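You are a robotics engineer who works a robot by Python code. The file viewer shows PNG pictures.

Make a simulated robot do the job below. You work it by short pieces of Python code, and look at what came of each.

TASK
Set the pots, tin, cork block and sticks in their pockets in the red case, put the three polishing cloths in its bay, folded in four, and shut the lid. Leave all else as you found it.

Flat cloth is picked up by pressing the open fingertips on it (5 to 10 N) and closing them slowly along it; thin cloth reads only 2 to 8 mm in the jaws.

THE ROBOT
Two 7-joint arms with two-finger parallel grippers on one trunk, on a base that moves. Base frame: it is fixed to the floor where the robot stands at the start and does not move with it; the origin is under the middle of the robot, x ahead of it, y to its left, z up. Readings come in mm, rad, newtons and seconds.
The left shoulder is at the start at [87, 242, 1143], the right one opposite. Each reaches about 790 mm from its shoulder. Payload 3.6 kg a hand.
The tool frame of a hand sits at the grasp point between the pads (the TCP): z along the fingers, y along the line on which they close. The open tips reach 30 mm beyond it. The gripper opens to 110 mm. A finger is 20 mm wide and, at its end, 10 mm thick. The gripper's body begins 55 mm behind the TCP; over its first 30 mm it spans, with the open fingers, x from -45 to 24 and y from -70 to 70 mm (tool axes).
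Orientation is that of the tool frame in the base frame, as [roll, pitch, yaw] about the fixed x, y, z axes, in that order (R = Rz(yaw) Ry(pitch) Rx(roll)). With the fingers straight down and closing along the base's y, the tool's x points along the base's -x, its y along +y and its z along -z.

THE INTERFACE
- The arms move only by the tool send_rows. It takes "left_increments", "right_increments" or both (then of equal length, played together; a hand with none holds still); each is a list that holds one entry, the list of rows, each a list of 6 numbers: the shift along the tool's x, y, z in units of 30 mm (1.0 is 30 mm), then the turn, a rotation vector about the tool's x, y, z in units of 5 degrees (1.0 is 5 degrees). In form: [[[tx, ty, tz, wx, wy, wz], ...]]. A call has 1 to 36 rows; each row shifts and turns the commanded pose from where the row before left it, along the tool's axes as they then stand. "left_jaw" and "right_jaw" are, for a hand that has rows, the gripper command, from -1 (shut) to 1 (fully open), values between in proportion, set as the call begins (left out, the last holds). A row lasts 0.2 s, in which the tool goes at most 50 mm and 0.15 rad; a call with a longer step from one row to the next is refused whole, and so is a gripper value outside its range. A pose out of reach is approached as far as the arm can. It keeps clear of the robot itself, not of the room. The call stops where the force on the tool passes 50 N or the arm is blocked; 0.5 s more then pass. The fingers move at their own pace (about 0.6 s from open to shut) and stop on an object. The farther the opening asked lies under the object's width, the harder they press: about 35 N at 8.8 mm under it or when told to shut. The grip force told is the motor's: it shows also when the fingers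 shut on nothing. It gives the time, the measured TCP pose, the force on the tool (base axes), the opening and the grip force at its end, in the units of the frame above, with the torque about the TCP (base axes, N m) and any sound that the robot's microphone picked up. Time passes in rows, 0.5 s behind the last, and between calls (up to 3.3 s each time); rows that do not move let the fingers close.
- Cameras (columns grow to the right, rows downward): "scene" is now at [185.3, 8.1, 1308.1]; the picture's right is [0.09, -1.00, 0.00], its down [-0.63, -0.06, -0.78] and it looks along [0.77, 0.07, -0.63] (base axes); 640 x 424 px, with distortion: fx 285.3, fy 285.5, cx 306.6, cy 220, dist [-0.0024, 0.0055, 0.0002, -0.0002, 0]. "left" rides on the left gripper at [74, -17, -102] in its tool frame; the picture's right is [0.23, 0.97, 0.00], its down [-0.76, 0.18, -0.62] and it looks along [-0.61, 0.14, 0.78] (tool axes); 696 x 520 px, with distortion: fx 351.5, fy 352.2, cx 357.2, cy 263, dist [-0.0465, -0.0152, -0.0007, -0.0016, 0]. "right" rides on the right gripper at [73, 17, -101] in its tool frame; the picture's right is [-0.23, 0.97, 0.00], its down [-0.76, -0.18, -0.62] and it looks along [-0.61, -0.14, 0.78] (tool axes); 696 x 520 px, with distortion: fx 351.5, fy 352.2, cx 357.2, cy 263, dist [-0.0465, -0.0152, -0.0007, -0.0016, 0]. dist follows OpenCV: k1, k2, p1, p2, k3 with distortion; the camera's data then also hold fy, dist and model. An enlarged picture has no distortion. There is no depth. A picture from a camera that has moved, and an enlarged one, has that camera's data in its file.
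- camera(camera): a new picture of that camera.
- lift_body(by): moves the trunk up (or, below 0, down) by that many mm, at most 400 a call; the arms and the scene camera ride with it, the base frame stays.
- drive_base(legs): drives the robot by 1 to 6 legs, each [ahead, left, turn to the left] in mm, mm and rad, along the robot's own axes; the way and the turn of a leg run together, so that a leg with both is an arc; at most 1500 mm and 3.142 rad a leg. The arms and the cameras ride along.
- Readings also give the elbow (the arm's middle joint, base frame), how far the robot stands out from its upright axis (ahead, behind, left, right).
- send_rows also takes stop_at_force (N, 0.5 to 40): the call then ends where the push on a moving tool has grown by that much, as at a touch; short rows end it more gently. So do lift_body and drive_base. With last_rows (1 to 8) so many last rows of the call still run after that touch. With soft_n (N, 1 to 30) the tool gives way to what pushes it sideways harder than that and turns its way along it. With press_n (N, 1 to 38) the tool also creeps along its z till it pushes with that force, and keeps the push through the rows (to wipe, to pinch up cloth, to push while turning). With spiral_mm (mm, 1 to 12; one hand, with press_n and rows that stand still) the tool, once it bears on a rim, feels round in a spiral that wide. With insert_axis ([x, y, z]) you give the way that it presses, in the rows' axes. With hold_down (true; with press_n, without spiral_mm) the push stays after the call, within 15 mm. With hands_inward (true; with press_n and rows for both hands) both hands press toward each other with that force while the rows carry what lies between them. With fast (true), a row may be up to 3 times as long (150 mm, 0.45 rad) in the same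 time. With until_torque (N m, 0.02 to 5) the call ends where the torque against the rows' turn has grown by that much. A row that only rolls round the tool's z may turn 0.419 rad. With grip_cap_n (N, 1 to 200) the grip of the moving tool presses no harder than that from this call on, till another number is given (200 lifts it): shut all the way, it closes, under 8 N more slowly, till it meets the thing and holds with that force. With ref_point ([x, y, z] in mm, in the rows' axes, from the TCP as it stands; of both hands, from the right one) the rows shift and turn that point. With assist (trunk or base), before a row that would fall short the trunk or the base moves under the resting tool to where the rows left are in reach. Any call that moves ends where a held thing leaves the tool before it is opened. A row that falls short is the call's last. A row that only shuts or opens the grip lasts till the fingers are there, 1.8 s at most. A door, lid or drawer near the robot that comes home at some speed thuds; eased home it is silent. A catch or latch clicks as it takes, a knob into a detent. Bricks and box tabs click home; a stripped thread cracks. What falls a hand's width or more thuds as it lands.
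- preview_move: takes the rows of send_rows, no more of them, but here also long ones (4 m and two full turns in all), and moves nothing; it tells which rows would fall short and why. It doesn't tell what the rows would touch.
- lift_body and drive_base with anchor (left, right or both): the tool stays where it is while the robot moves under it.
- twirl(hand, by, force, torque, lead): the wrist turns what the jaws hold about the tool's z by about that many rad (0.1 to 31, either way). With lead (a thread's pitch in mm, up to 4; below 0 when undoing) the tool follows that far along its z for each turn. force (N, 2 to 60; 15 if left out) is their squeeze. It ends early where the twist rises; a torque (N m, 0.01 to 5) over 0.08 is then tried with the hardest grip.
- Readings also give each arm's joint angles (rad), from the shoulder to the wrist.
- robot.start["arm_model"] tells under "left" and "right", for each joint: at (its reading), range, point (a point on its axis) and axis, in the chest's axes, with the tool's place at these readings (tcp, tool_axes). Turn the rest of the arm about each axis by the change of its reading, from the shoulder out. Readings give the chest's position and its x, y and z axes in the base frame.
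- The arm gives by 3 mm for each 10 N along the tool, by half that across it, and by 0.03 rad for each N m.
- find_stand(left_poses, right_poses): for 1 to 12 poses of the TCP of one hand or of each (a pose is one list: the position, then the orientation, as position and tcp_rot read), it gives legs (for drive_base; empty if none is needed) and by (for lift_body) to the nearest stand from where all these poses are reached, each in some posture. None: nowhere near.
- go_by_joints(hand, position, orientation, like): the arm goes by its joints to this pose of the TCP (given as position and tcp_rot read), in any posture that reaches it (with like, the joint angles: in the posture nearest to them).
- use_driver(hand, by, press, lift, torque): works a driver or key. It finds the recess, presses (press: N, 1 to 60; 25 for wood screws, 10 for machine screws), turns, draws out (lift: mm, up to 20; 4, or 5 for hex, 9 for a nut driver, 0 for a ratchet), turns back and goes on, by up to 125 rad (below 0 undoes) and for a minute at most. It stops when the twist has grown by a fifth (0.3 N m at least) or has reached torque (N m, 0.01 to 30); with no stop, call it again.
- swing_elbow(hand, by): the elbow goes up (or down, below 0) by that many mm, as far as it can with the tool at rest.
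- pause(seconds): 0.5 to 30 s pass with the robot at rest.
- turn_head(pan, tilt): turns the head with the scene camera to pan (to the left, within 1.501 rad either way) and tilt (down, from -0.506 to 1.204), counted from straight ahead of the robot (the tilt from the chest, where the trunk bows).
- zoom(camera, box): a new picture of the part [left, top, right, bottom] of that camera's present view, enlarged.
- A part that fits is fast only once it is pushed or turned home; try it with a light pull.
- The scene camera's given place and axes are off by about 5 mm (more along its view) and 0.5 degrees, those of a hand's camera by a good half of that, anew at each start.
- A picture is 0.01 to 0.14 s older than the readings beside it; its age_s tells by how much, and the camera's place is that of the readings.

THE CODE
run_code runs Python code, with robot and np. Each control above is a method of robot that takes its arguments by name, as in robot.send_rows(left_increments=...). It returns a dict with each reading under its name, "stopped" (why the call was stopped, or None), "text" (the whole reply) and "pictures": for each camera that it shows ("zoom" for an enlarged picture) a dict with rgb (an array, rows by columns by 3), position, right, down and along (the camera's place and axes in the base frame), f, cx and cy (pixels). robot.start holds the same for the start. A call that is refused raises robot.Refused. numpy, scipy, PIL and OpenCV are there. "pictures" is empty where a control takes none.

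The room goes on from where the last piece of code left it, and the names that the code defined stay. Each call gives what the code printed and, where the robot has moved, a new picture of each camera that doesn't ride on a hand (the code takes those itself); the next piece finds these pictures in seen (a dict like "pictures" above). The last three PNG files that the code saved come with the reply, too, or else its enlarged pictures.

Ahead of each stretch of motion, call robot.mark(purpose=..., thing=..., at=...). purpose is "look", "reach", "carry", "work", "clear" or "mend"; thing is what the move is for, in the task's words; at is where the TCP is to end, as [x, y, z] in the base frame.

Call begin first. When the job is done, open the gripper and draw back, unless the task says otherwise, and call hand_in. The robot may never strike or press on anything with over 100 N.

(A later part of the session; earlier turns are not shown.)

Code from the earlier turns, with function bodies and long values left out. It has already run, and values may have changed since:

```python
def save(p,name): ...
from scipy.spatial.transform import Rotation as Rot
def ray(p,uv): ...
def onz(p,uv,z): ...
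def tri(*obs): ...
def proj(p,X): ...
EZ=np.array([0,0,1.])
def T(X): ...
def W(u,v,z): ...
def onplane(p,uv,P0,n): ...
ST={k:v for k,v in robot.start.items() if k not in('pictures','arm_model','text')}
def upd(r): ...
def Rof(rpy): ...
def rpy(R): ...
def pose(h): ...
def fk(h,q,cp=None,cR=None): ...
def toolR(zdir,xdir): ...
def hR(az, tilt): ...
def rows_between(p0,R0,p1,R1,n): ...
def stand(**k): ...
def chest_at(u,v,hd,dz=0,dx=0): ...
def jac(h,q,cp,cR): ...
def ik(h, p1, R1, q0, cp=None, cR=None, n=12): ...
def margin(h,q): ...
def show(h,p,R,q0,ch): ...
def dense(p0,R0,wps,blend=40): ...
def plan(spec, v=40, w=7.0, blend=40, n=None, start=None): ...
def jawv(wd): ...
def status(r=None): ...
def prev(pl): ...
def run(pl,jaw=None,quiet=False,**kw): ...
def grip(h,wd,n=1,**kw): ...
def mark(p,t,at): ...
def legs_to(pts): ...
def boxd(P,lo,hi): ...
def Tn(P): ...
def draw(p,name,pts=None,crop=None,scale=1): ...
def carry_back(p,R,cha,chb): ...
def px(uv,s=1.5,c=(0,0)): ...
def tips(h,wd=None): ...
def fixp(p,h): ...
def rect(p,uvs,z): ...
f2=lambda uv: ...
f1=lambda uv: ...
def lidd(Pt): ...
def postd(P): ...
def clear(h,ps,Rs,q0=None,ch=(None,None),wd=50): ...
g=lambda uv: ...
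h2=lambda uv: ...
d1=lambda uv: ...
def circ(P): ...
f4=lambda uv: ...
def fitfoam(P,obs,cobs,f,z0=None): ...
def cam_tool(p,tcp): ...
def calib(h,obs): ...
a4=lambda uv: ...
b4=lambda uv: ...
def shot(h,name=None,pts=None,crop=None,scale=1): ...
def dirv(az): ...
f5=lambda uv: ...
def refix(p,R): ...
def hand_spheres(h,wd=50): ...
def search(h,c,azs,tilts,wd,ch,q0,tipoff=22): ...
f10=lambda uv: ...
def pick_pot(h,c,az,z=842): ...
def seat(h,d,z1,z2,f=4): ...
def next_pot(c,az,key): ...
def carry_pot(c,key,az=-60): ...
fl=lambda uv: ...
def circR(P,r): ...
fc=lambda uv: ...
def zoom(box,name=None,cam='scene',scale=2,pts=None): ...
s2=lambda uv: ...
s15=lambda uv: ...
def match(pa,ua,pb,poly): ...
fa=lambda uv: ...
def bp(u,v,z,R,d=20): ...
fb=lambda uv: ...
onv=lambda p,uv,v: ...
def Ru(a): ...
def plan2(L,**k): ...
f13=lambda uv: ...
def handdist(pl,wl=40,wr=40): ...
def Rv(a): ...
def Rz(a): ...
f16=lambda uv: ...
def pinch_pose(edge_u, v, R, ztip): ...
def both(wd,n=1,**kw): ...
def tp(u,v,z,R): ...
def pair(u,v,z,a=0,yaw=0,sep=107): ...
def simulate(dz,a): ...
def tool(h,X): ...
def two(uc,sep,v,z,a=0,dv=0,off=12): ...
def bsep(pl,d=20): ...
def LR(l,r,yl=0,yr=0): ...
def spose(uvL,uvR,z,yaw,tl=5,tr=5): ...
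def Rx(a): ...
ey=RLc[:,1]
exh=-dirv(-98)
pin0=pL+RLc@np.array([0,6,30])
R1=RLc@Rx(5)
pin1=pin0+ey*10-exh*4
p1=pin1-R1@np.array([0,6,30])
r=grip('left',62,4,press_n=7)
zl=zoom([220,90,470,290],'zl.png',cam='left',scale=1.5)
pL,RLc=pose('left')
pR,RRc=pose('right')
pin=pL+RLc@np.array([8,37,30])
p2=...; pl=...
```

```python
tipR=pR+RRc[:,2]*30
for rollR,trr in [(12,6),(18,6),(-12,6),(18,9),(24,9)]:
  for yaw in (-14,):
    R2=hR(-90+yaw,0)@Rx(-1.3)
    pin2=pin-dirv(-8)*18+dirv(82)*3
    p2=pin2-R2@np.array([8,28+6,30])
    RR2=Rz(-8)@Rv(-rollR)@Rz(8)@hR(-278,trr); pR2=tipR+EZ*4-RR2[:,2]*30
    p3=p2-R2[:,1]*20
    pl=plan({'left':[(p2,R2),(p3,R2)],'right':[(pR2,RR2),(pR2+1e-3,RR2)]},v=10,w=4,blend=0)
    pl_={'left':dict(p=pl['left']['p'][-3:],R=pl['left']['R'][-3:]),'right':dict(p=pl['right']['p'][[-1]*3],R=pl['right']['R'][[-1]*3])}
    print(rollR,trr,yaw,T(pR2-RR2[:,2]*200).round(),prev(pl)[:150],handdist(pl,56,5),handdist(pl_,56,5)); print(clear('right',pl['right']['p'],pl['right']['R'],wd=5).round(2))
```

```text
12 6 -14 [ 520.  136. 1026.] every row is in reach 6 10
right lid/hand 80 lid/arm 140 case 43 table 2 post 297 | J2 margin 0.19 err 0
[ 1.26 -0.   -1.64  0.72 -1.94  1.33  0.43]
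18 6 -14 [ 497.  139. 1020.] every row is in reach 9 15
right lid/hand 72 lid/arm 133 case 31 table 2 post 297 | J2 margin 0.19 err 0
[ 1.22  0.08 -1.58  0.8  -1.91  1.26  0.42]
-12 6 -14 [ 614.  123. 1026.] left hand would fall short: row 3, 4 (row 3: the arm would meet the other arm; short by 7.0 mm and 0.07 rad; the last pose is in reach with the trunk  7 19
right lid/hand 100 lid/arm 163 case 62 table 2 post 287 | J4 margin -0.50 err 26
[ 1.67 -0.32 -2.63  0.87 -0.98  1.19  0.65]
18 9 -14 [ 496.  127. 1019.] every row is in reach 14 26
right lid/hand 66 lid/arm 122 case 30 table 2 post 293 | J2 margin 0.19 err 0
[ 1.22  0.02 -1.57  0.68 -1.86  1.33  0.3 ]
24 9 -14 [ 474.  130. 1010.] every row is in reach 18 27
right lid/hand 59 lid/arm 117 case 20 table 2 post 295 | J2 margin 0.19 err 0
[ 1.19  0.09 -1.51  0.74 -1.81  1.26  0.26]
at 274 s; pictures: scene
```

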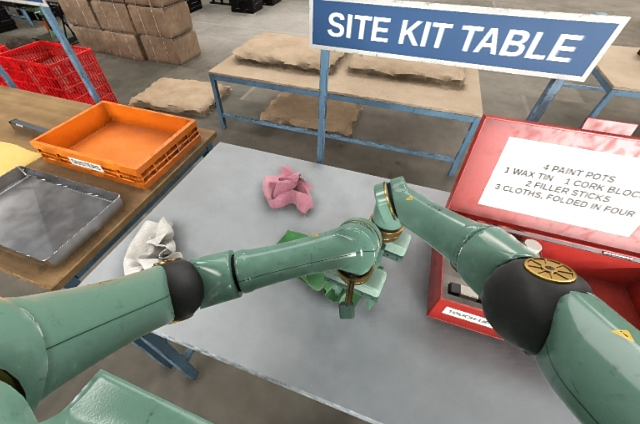

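```python
RR2=Rz(-8)@Rv(-16)@Rz(8)@hR(-278,9); pR2=tipR+EZ*8-RR2[:,2]*30
mark('mend','green polishing cloth, lower layer',pR2)
r=run(plan({'right':[(pR2,RR2)]},w=7),grip_cap_n=25,quiet=True)
pL,RLc=pose('left')
pl=plan({'left':[(pL-dirv(-8)*28+dirv(82)*5,RLc)]},v=10)
r=run(pl,jaw={'left':54},press_n=7); print(ST['left_torque'])
l1=shot('left','l1.png',scale=1.5)
zl=zoom([220,90,470,290],'zl.png',cam='left',scale=1.5)
```

```text
left T [576.6 257.4 832.6] F [1.0, -1.1, 5.8] w 55.8 g 0.1 q [0.74, 0.16, -1.07, 1.51, 1.25, -1.93, 1.53] elb [ 836.  430. 1007.]
right T [560.6 149.  831.5] F [-0.3, 1.7, 1.1] w 2.3 g 21.3 q [1.24, 0.0, -1.6, 0.67, -1.88, 1.35, 0.31] elb [ 355.  350. 1118.]
base [575. 683.] -90.5 chest [981.6, 815.4, 1249.7]
>> left joints allow a turn about the tool's z of: [4.538, -1.745]
[0.06, -0.25, -0.03]
at 276 s; pictures: scene, l1.png, zl.png
```

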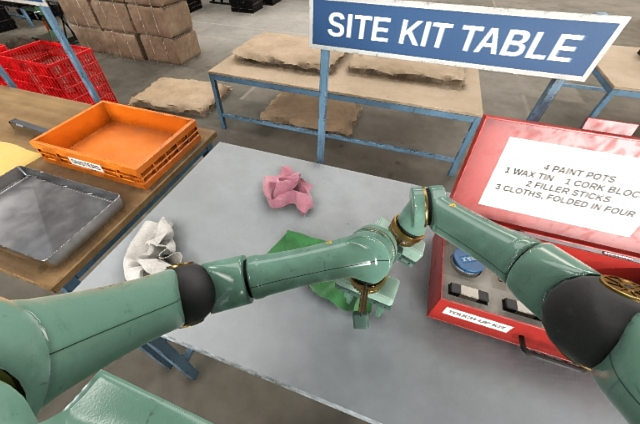

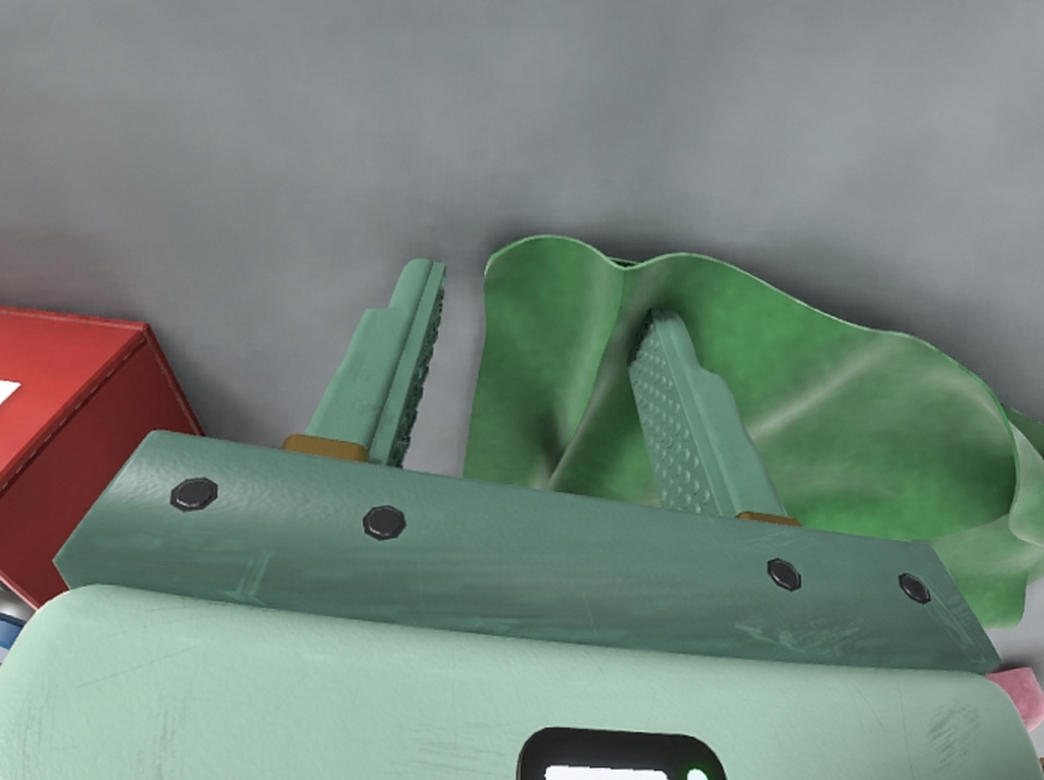

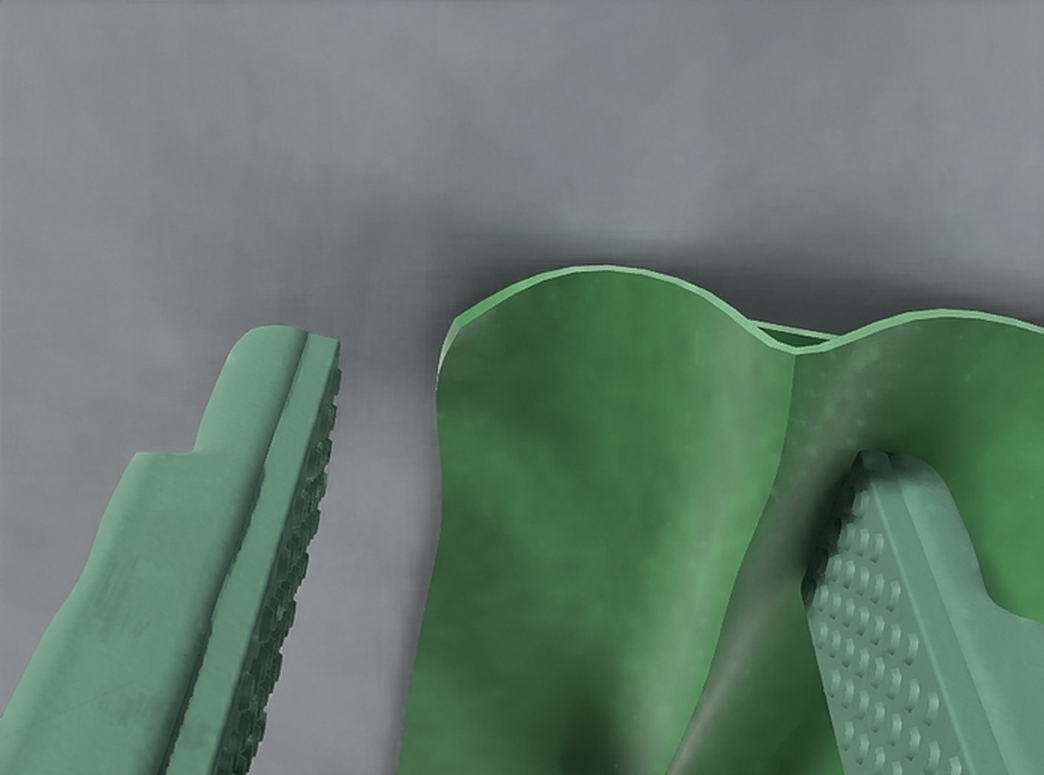

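```python
pL,RLc=pose('left')
def tq(h):
    R=pose(h)[1]; return (R.T@np.array(ST[h+'_torque'])).round(3),(R.T@np.array(ST[h+'_contact_force'])).round(1)
print(tq('left'))
pin=pL+RLc@np.array([8,34,30])
R2=hR(-98,0)@Rx(-1.5); p2=pin-R2@np.array([8,34,30])
pl=plan({'left':[(p2,R2)]},n=2)
t=prev(pl); print(t[:200])
if t.startswith('every'):
    pl['left']['rows']+= [[0]*6]*2
    r=run(pl,press_n=12); print(tq('left')); R=pose('left')[1]; print(np.degrees(np.arcsin(R[2,:2])).round(2))
    zl=zoom([220,90,470,290],'zl.png',cam='left',scale=1.5)
```

```text
(array([-0.25,  0.07,  0.05]), array([-1.6,  0.5, -5.7]))
every row is in reach
left T [572.3 255.1 827.7] F [1.7, 0.9, 11.6] w 53.1 g 1.4 q [0.8, 0.07, -1.1, 1.36, 1.32, -2.06, 1.59] elb [ 807.  418. 1018.]
right T [560.5 149.4 831.5] F [-0.2, 1.1, 1.0] w 2.3 g 21.0 q [1.24, 0.0, -1.6, 0.67, -1.88, 1.35, 0.31] elb [ 355.  350. 1118.]
base [575. 684.] -90.5 chest [981.5, 816.0, 1249.8]
>> left joints allow a turn about the tool's z of: [4.538, -1.571]
(array([-0.44,  0.07, -0.02]), array([  1. ,   2. , -11.5]))
[0.11 1.7 ]
at 278 s; pictures: scene, zl.png
```

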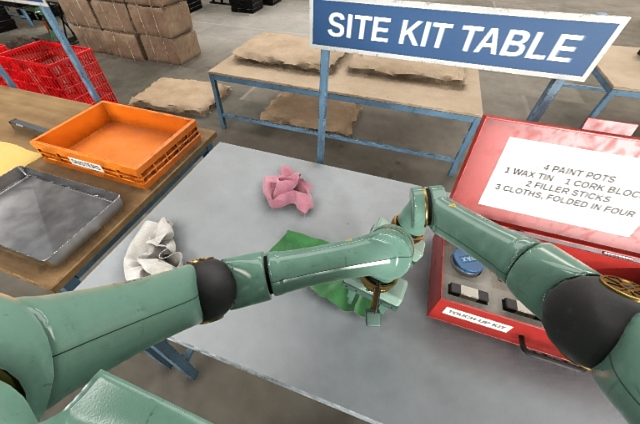

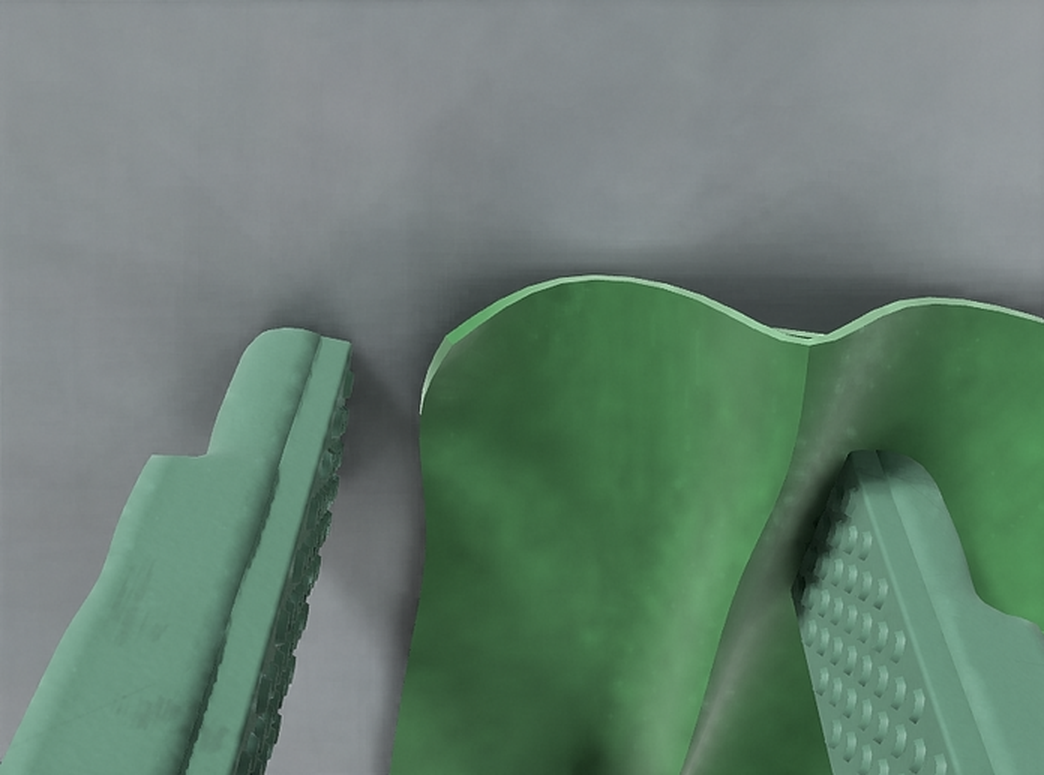

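```python
def roll(h,deg,ref,press=12,**kw):
    r=upd(robot.send_rows(**{h+'_increments':[[[0,0,0,deg/5,0,0],[0]*6]]},ref_point=list(ref),press_n=press,**kw))
    R=pose(h)[1]; print(T(pose(h)[0]).round(1),'w',ST[h+'_gripper_width'],tq(h),np.degrees(np.arcsin(R[2,:2])).round(2),r.get('stopped')); return r
r=roll('left',-1.0,[0,30,30])
```

```text
[572.  255.1 827.8] w 52.8 (array([ 0.  ,  0.09, -0.01]), array([ -0.6,   1.7, -10.9])) [0.11 2.04] None
at 278 s; pictures: scene
```

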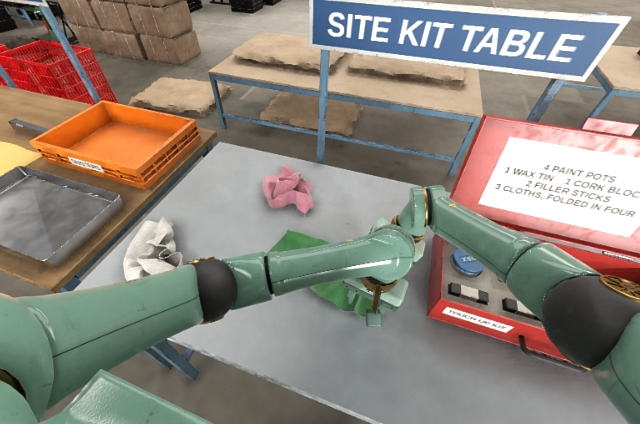

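```python
mark('mend','green polishing cloth, lower layer',pose('left')[0])
rows=[[0,1.5/30,0,-0.6/5,0,0],[0,1.5/30,0,-0.4/5,0,0],[0,1.5/30,0,-0.3/5,0,0],[0,1.5/30,0,-0.1/5,0,0]]
r=upd(robot.send_rows(left_increments=[rows],left_jaw=jawv(26),ref_point=[0,0,30],press_n=11,grip_cap_n=7.5))
R=pose('left')[1]; print(T(pose('left')[0]).round(1),'w',ST['left_gripper_width'],tq('left'),np.degrees(np.arcsin(R[2,:2])).round(2),r.get('stopped'))
zl=zoom([220,90,470,290],'zl.png',cam='left',scale=1.5)
```

```text
[575.1 254.8 827.8] w 27.7 (array([ 0.07,  0.07, -0.03]), array([  1. ,  -3.3, -10.8])) [0.11 3.13] None
at 281 s; pictures: scene, zl.png
```

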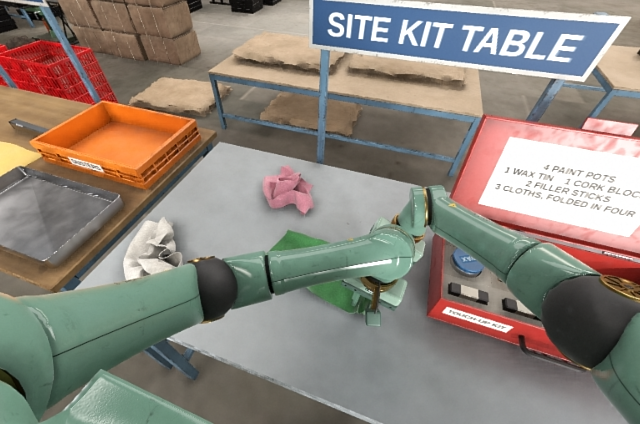

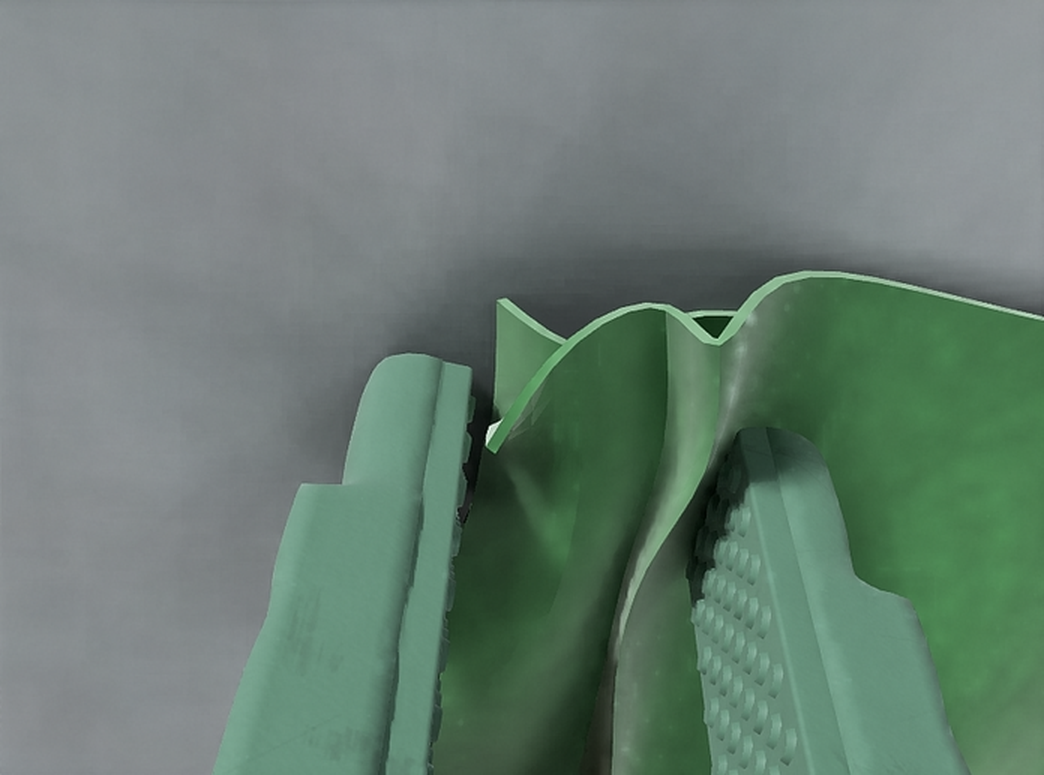

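```python
rows=[[0,1.5/30,0,-0.7/5,0,0],[0,1.5/30,0,-0.9/5,0,0],[0,1.5/30,0,-0.9/5,0,0],[0,0,0,-0.5/5,0,0],[0]*6]
r=upd(robot.send_rows(left_increments=[rows],left_jaw=-1,ref_point=[0,0,30],press_n=10,grip_cap_n=7.5))
R=pose('left')[1]; print(T(pose('left')[0]).round(1),'w',ST['left_gripper_width'],tq('left'),np.degrees(np.arcsin(R[2,:2])).round(2),r.get('stopped'))
zl=zoom([220,90,470,290],'zl.png',cam='left',scale=1.5)
```

```text
[579.4 254.2 827.9] w 7.3 (array([-0.03,  0.08, -0.01]), array([-0.9, -1.1, -8.5])) [-0.17  6.39] None
at 282 s; pictures: scene, zl.png
```

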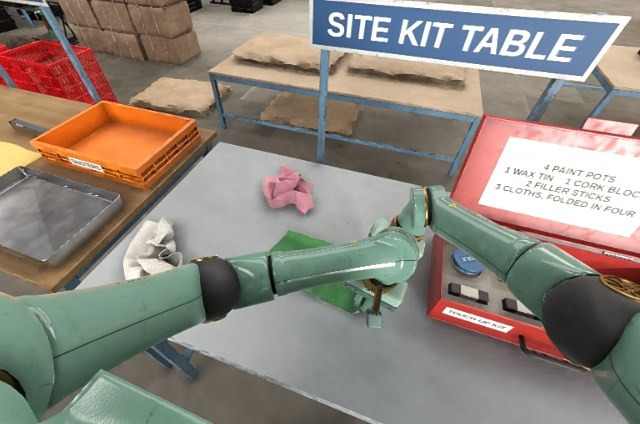

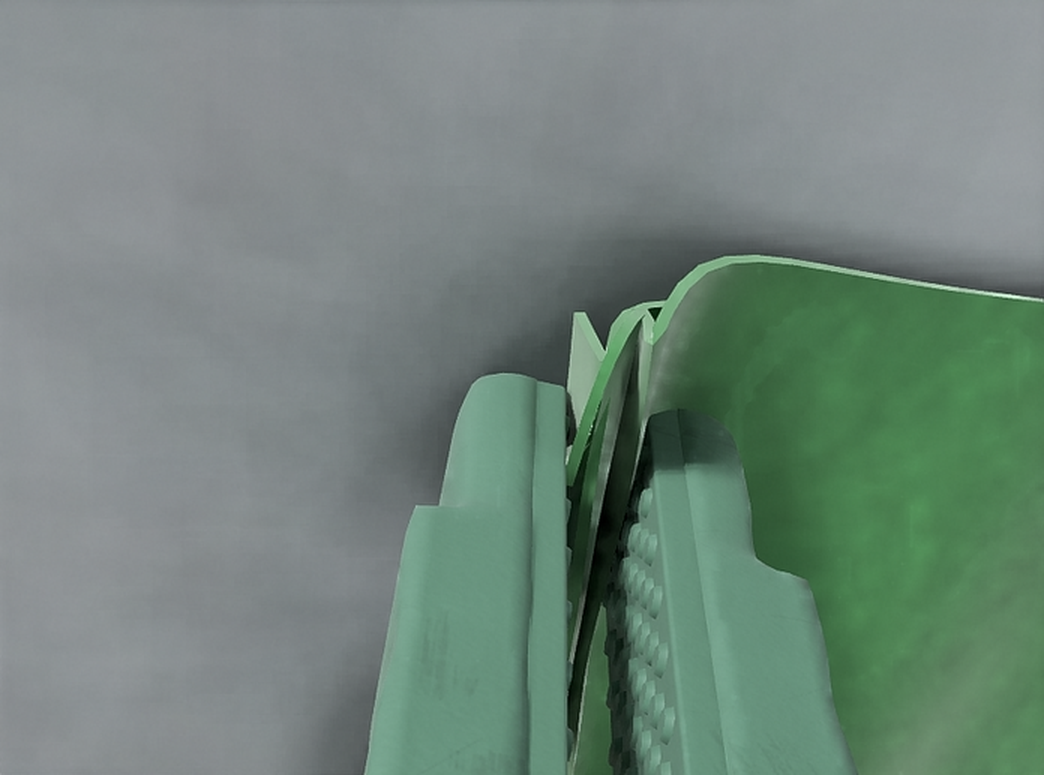

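```python
r=grip('left',0,1,grip_cap_n=25); print(ST['left_gripper_width'])
print(T(pose('left')[0]+pose('left')[1][:,2]*30).round(1),T(pose('right')[0]+pose('right')[1][:,2]*30).round(1))
g=pair(586,202,855,a=0,yaw=82,sep=104)
pl=plan2([g],v=20,w=6)
t=prev(pl); print(t[:200],handdist(pl,5,5))
if t.startswith('every'):
    mark('carry','green polishing cloth',g[1][0])
    r=run(pl)
    zl=zoom([180,40,520,300],'zl.png',cam='left',scale=1.5); zr=zoom([180,40,520,300],'zr.png',cam='right',scale=1.5)
```

```text
6.6
[582.7 253.6 798.1] [569.1 152.9 803.2]
every row is in reach 21
left T [594.6 257.6 881. ] F [-0.5, -3.2, 0.0] w 6.3 g 26.1 q [0.79, 0.2, -1.08, 1.69, 1.35, -2.18, 1.75] elb [ 850.  420. 1018.]
right T [577.9 146.2 884.3] F [-0.6, 2.7, 0.7] w 2.3 g 21.6 q [1.38, -0.21, -1.76, 0.46, -1.95, 1.64, 0.3] elb [ 421.  347. 1159.]
base [575. 684.] -90.5 chest [981.3, 814.9, 1249.9]
>> left joints allow a turn about the tool's z of: [4.712, -1.571]
>> right joints allow a turn about the tool's z of: [2.618, -3.316]
at 284 s; pictures: scene, zl.png, zr.png
```

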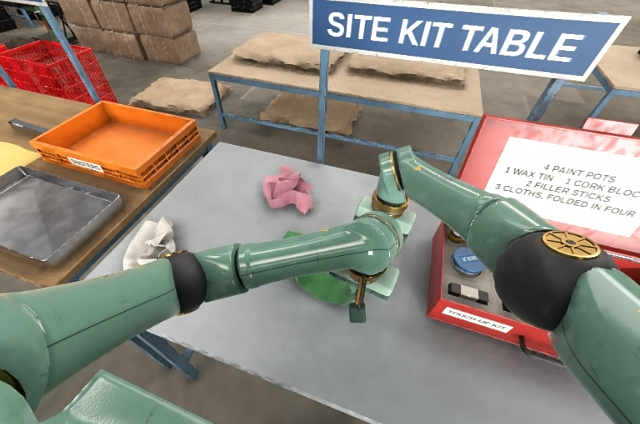

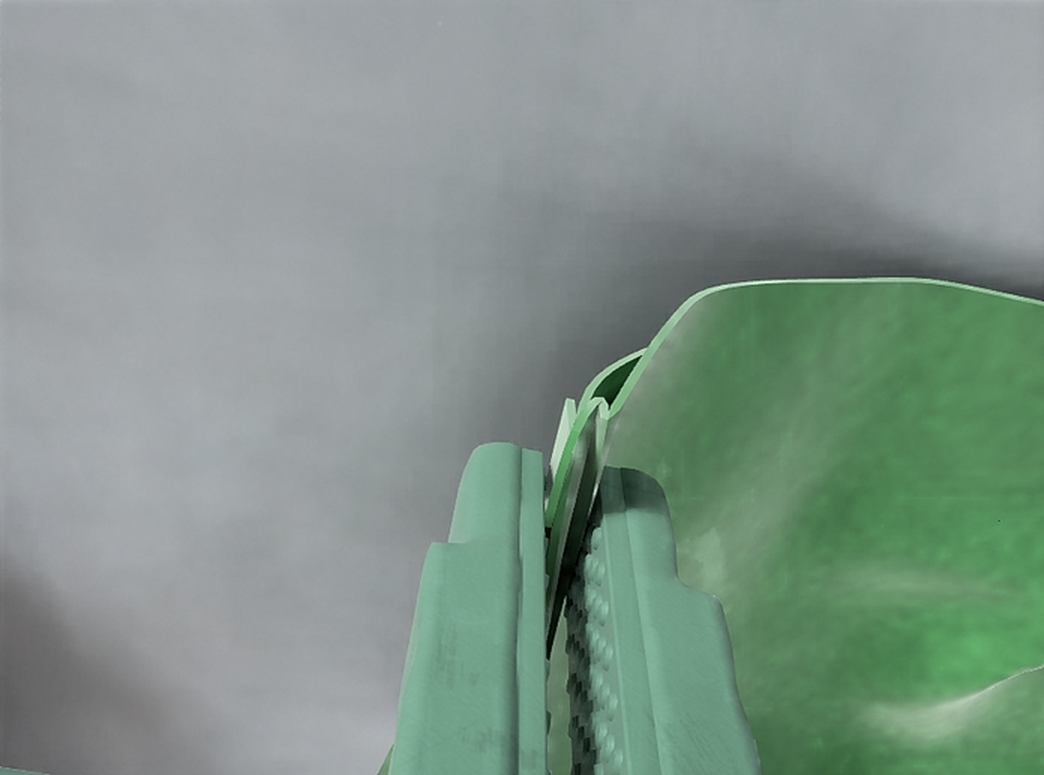

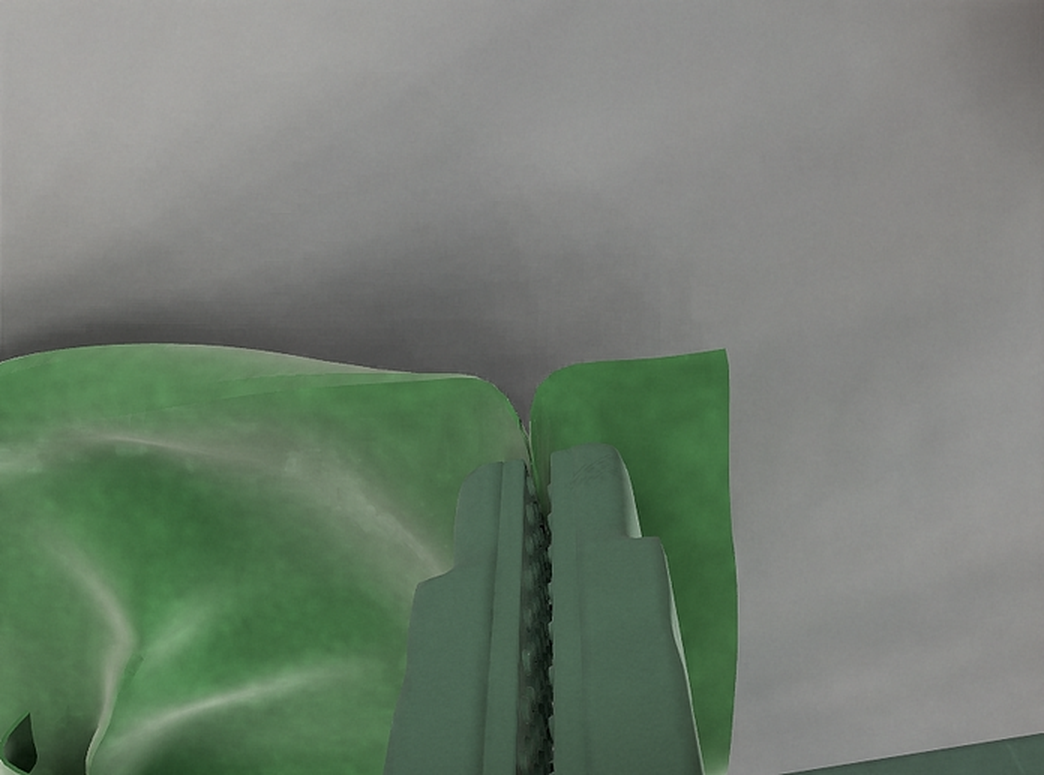

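```python
wp=[pair(590,222,980,0,72,101),pair(545,255,1100,-6,40,101),pair(450,278,1155,-12,0,101)]
pl=plan2(wp,v=36,w=7,blend=60)
t=prev(pl); print(len(pl['left']['rows']),t[:300],handdist(pl,5,5),bsep(pl,30))
for h in('left','right'): print(clear(h,pl[h]['p'],pl[h]['R'],wd=5).round(2))
```

```text
16 every row is in reach 32 [103. 103. 102. 101. 100.  98.  97.  97.  97.  97.  96.  95.  95.  95.
  96.  99. 101.]
left lid/hand 276 lid/arm 316 case 113 table 54 post 430 | J6 margin 0.01 err 0
[ 1.46 -0.05 -0.97  1.75  2.47 -2.85  1.26]
right lid/hand 107 lid/arm 164 case 93 table 58 post 252 | J2 margin 0.18 err 0
[ 1.82  0.89 -1.32  2.16 -2.08  1.97  2.2 ]
at 284 s; pictures: scene
```

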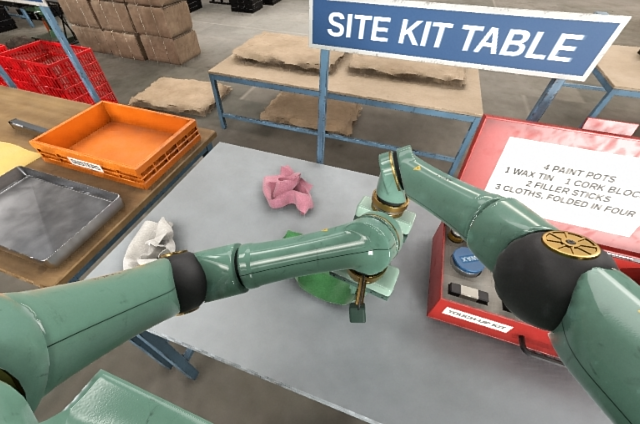

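```python
mark('carry','green polishing cloth',wp[-1][1][0])
r=run(pl)
zh=zoom([280,100,520,400],'zh.png',scale=2)
l1=shot('left','l1.png',scale=1.5); r1=shot('right','r1.png',scale=1.5)
```

```text
left T [ 506.7  284.4 1184.9] F [-0.7, 0.1, -0.2] w 5.9 g 21.4 q [1.59, 0.04, -1.1, 1.75, 2.28, -2.45, 0.96] elb [ 795.  316. 1236.]
right T [ 396.2  286.5 1183.6] F [-0.3, 0.7, 0.4] w 2.3 g 21.8 q [1.82, 0.88, -1.31, 2.17, -2.09, 1.98, 2.22] elb [ 105.  420. 1288.]
base [575. 683.] -90.5 chest [981.3, 815.0, 1249.4]
>> left joints allow a turn about the tool's z of: [4.189, -3.142]
>> right joints allow a turn about the tool's z of: [1.222, -5.236]
at 289 s; pictures: scene, zh.png, l1.png, r1.png
```

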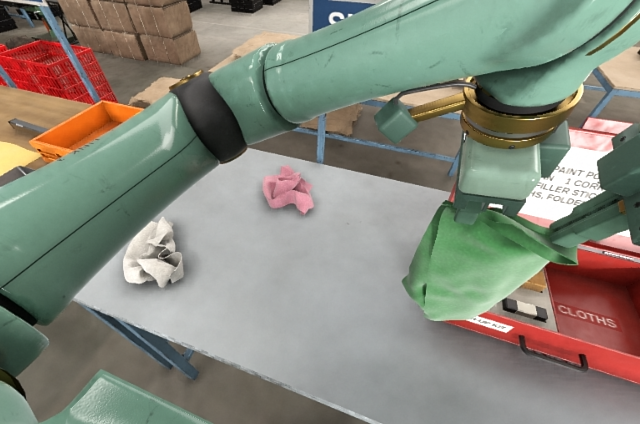

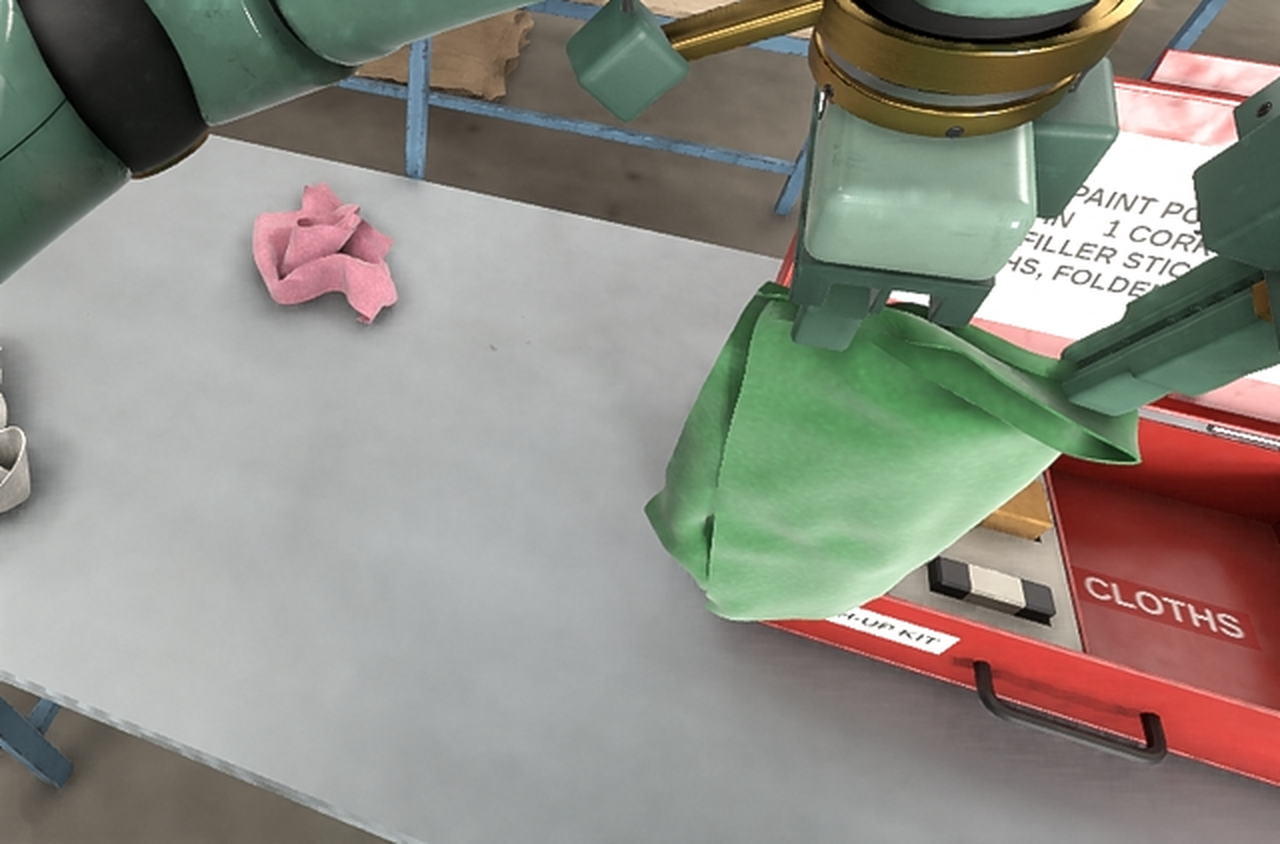

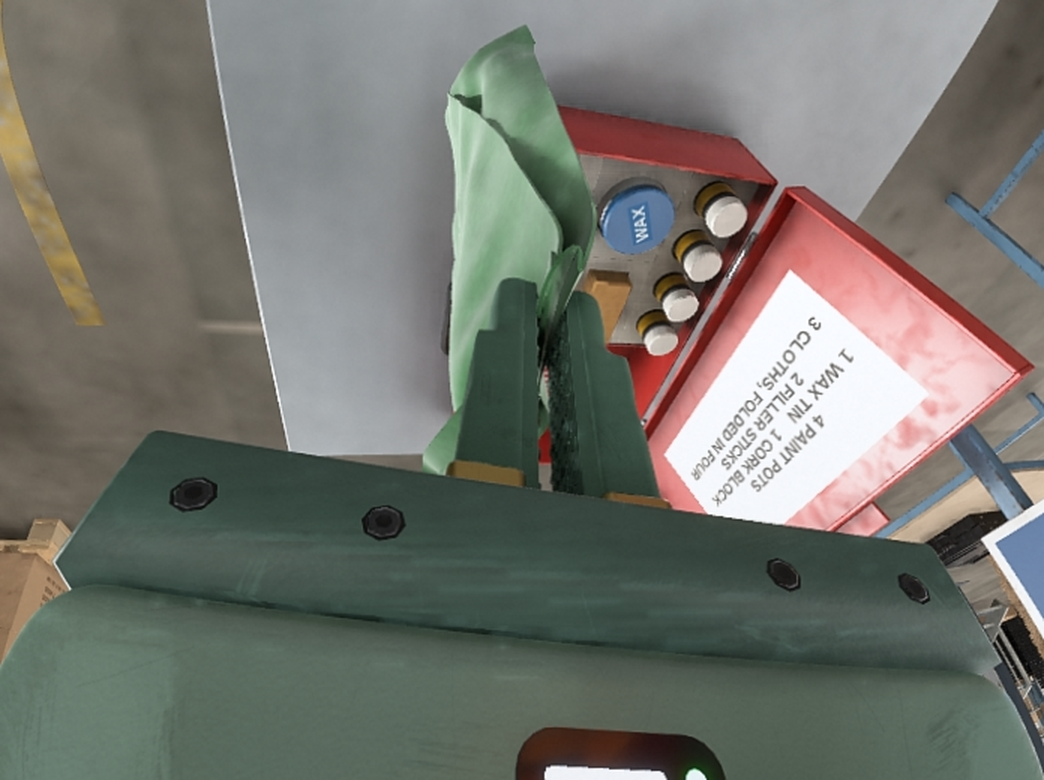

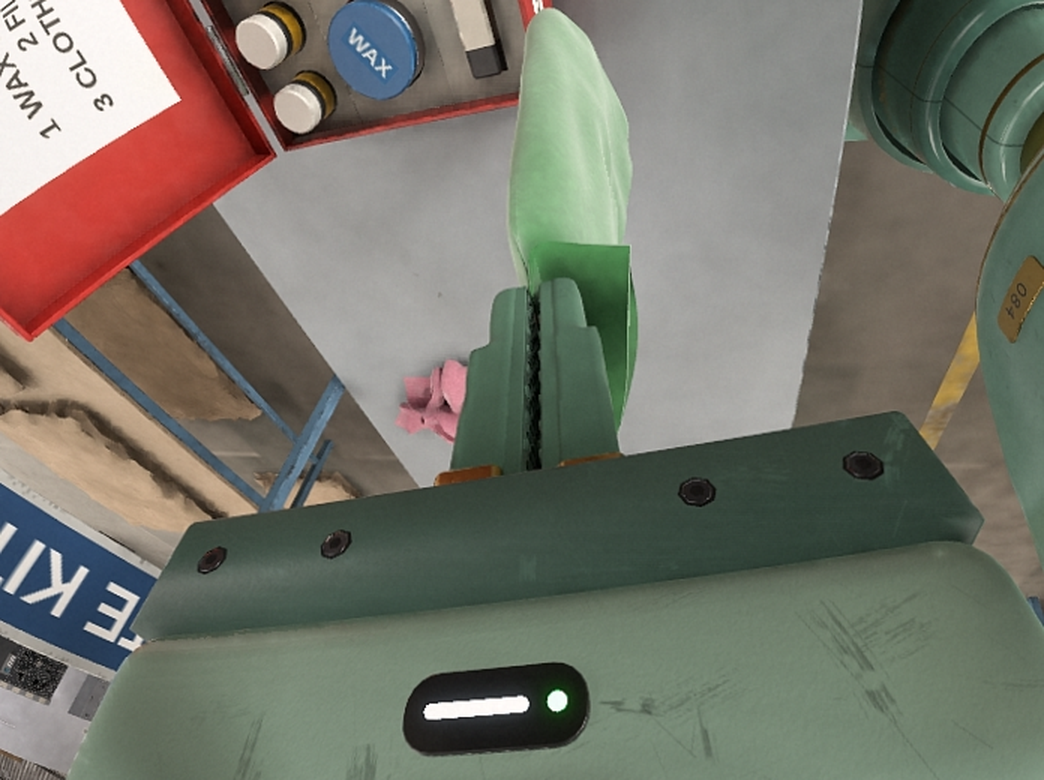

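```python
X,e=tri((zh,px((645,510),2)),(l1,px((527,27)))); print('top-layer corner',T(X).round(),e)
X,e=tri((zh,px((715,516),2)),(l1,px((450,94)))); print('lower-layer corner',T(X).round(),e)
for a in [(720,617),(790,620),(845,612)]:
    best=min(((sum(tri((zh,px(a,2)),(r1,px(b)))[1]),b) for b in [(530,20),(545,9),(560,14),(580,30),(595,55),(610,85),(625,120)]))
    print(a,best,T(tri((zh,px(a,2)),(r1,px(best[1])))[0]).round())
E1=(250,612,-90)
ch1=chest_at(*E1,100); ch0=chest_at(575,683.5,-90.5,100)
st={}
for h in('left','right'):
    st[h]=carry_back(*pose(h),ch0,ch1) if False else None
print(legs_to([E1]))
```

```text
top-layer corner [521. 250. 932.] [1.0, 1.0]
lower-layer corner [ 502.  294. 1011.] [3.2, 3.2]
(720, 617) (2.0, (625, 120)) [456. 281. 880.]
(790, 620) (1.8, (560, 14)) [394. 238. 827.]
(845, 612) (1.0, (580, 30)) [389. 263. 904.]
[[72.71386890608406, -324.6077705286502, 0.007867379348695192]]
at 289 s; pictures: none, as the robot has not moved
```

```python
mark('carry','green polishing cloth',W(125,206,1185))
r=upd(robot.drive_base(legs=legs_to([E1]))); status(r)
r=upd(robot.turn_head(pan=-0.2,tilt=0.95))
s=shot('scene','s.png',scale=2)
l1=shot('left','l1.png',scale=1.5); r1=shot('right','r1.png',scale=1.5)
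```

```text
left T [ 180.4  212.3 1184.8] F [-1.2, 0.1, 0.4] w 5.9 g 21.1 q [1.59, 0.03, -1.1, 1.75, 2.28, -2.45, 0.96] elb [ 468.  246. 1236.]
right T [  69.8  214.9 1183.3] F [-0.3, 0.9, 0.3] w 2.3 g 21.7 q [1.82, 0.88, -1.31, 2.18, -2.09, 1.98, 2.22] elb [-223.  347. 1288.]
base [241. 617.] -90.4 chest [665.5, 703.4, 1249.2]
at 293 s; pictures: scene, s.png, l1.png, r1.png
```

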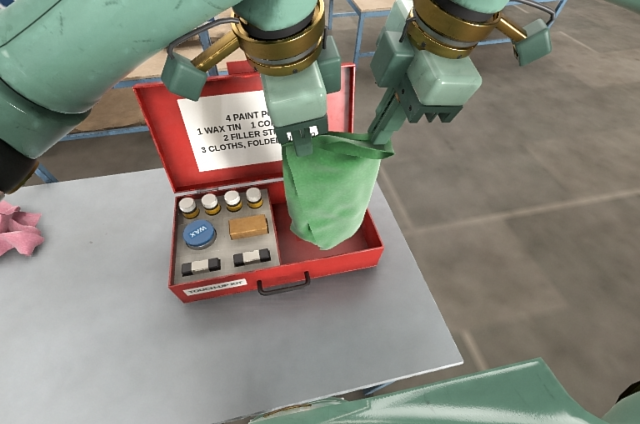

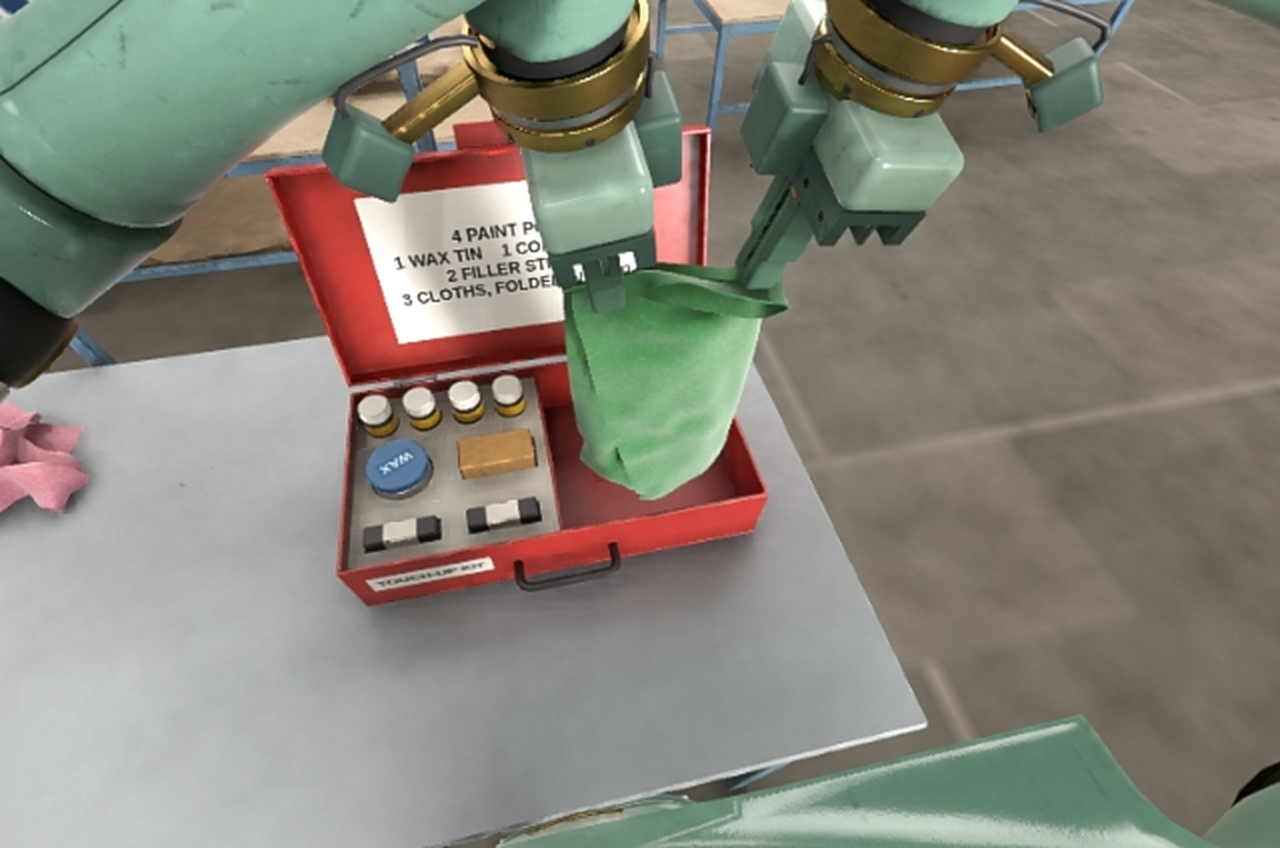

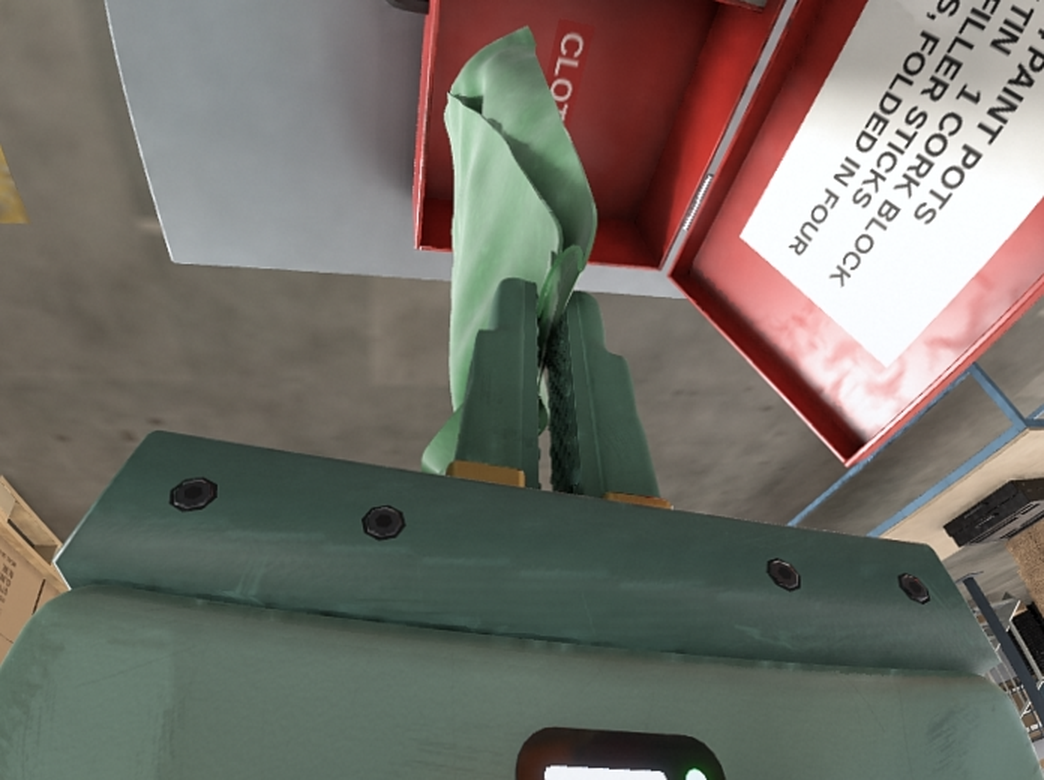

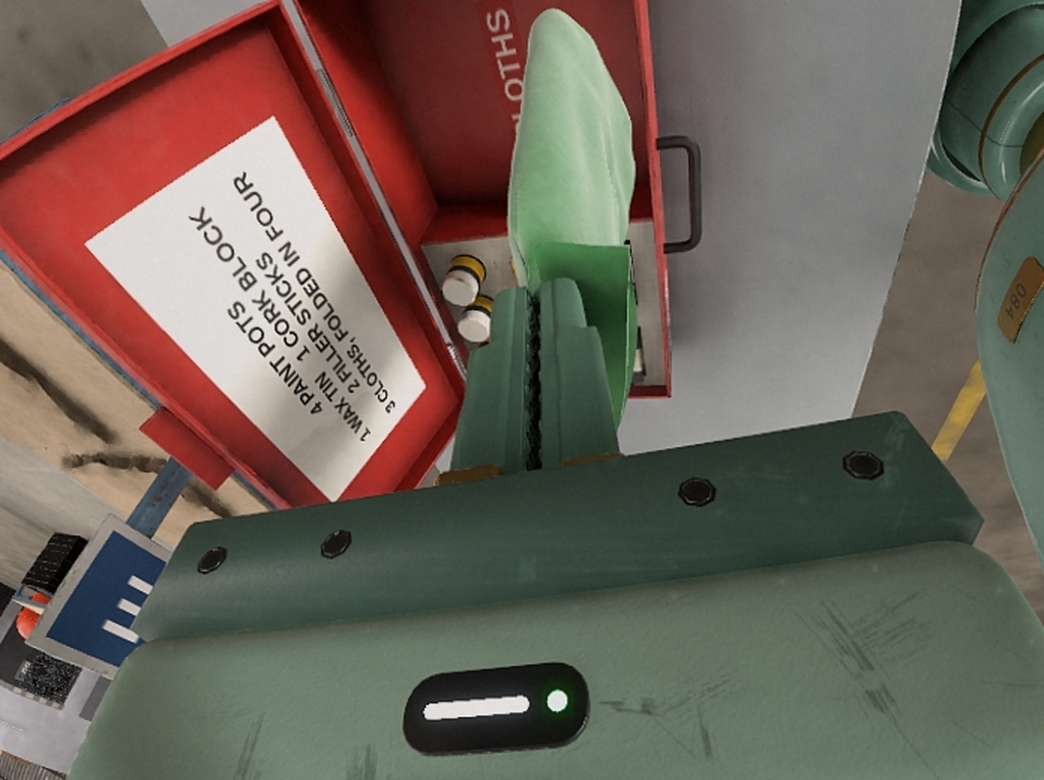

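```python
print('head',[T(onz(s,px(a,2),879)).round().tolist() for a in [(766,494),(338,573),(352,394)]])
print('left',[T(onz(l1,px(a),879)).round().tolist() for a in [(416,248),(662,268)]])
print('right',[T(onz(r1,px(a),879)).round().tolist() for a in [(671,397),(650,0)]], T(onz(r1,px((422,246)),862)).round())
# hanging strip: assume v plane
for a in [(580,458),(640,492),(655,499),(700,475),(725,445)]:
    print(a,[T(onz(s,px(a,2),z)).round().tolist() for z in (900,920)])
wp=[pair(115,200,1062,-8,0,101),pair(115,140,985,-4,0,101),pair(115,52,915,0,0,101)]
wf=[pair(115,95,885,0,0,101),pair(115,128,850,-3,0,101),pair(115,140,820,-5,0,101)]
pl=plan2(wp+wf,v=26,blend=20)
t=prev(pl); print(len(pl['left']['rows']),t[:300],handdist(pl,5,5))
for h in('left','right'): print(clear(h,pl[h]['p'],pl[h]['R'],wd=5).round(2))
```

```text
head [[12.0, 225.0, 879.0], [440.0, 224.0, 879.0], [440.0, -2.0, 879.0]]
left [[6.0, 225.0, 879.0], [11.0, -3.0, 879.0]]
right [[429.0, 229.0, 879.0], [58.0, 233.0, 879.0]] [222.   4. 862.]
(580, 458) [[195.0, 156.0, 900.0], [196.0, 169.0, 920.0]]
(640, 492) [[143.0, 208.0, 900.0], [146.0, 219.0, 920.0]]
(655, 499) [[130.0, 219.0, 900.0], [134.0, 230.0, 920.0]]
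(700, 475) [[79.0, 201.0, 900.0], [85.0, 213.0, 920.0]]
(725, 445) [[42.0, 170.0, 900.0], [50.0, 183.0, 920.0]]
18 every row is in reach 39
left lid/hand 41 lid/arm 90 case -49 table 22 post 211 | J2 margin 0.15 err 0
[ 0.85 -0.1  -1.02  1.16  1.16 -1.79 -0.05]
right lid/hand 41 lid/arm 90 case -49 table 22 post 287 | J4 margin 0.33 err 0
[ 1.16  0.7  -1.53  1.62 -2.34  1.33  2.14]
at 293 s; pictures: scene
```

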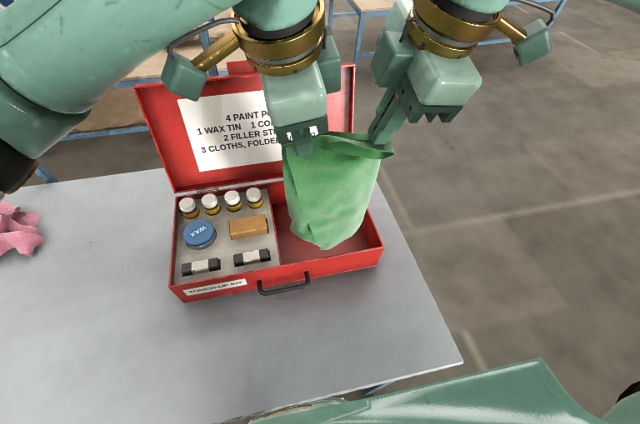

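```python
wp=[pair(116,200,1066,-8,0,101),pair(116,135,988,-4,0,101),pair(116,52,918,0,0,101)]
pl=plan2(wp,v=26,blend=30)
mark('work','green polishing cloth, second fold in the bay',wp[-1][1][0])
r=run(pl)
zh=zoom([250,130,410,290],'zh.png',scale=2)
l1=shot('left','l1.png',scale=1.5); r1=shot('right','r1.png',scale=1.5)
```

```text
left T [172.1  51.8 947.6] F [-0.8, -0.2, 0.3] w 5.9 g 21.7 q [1.24, -0.28, -0.86, 0.61, 1.36, -1.85, -0.28] elb [ 376.  285. 1141.]
right T [ 60.8  51.7 947.8] F [-0.6, 0.9, 0.5] w 2.3 g 21.2 q [1.41, 0.53, -1.5, 1.25, -2.12, 1.6, 1.79] elb [-134.  287. 1177.]
base [241. 617.] -90.4 chest [664.4, 702.4, 1248.5]
>> left joints allow a turn about the tool's z of: [2.618, -3.316]
>> right joints allow a turn about the tool's z of: [1.571, -4.887]
at 297 s; pictures: scene, zh.png, l1.png, r1.png
```

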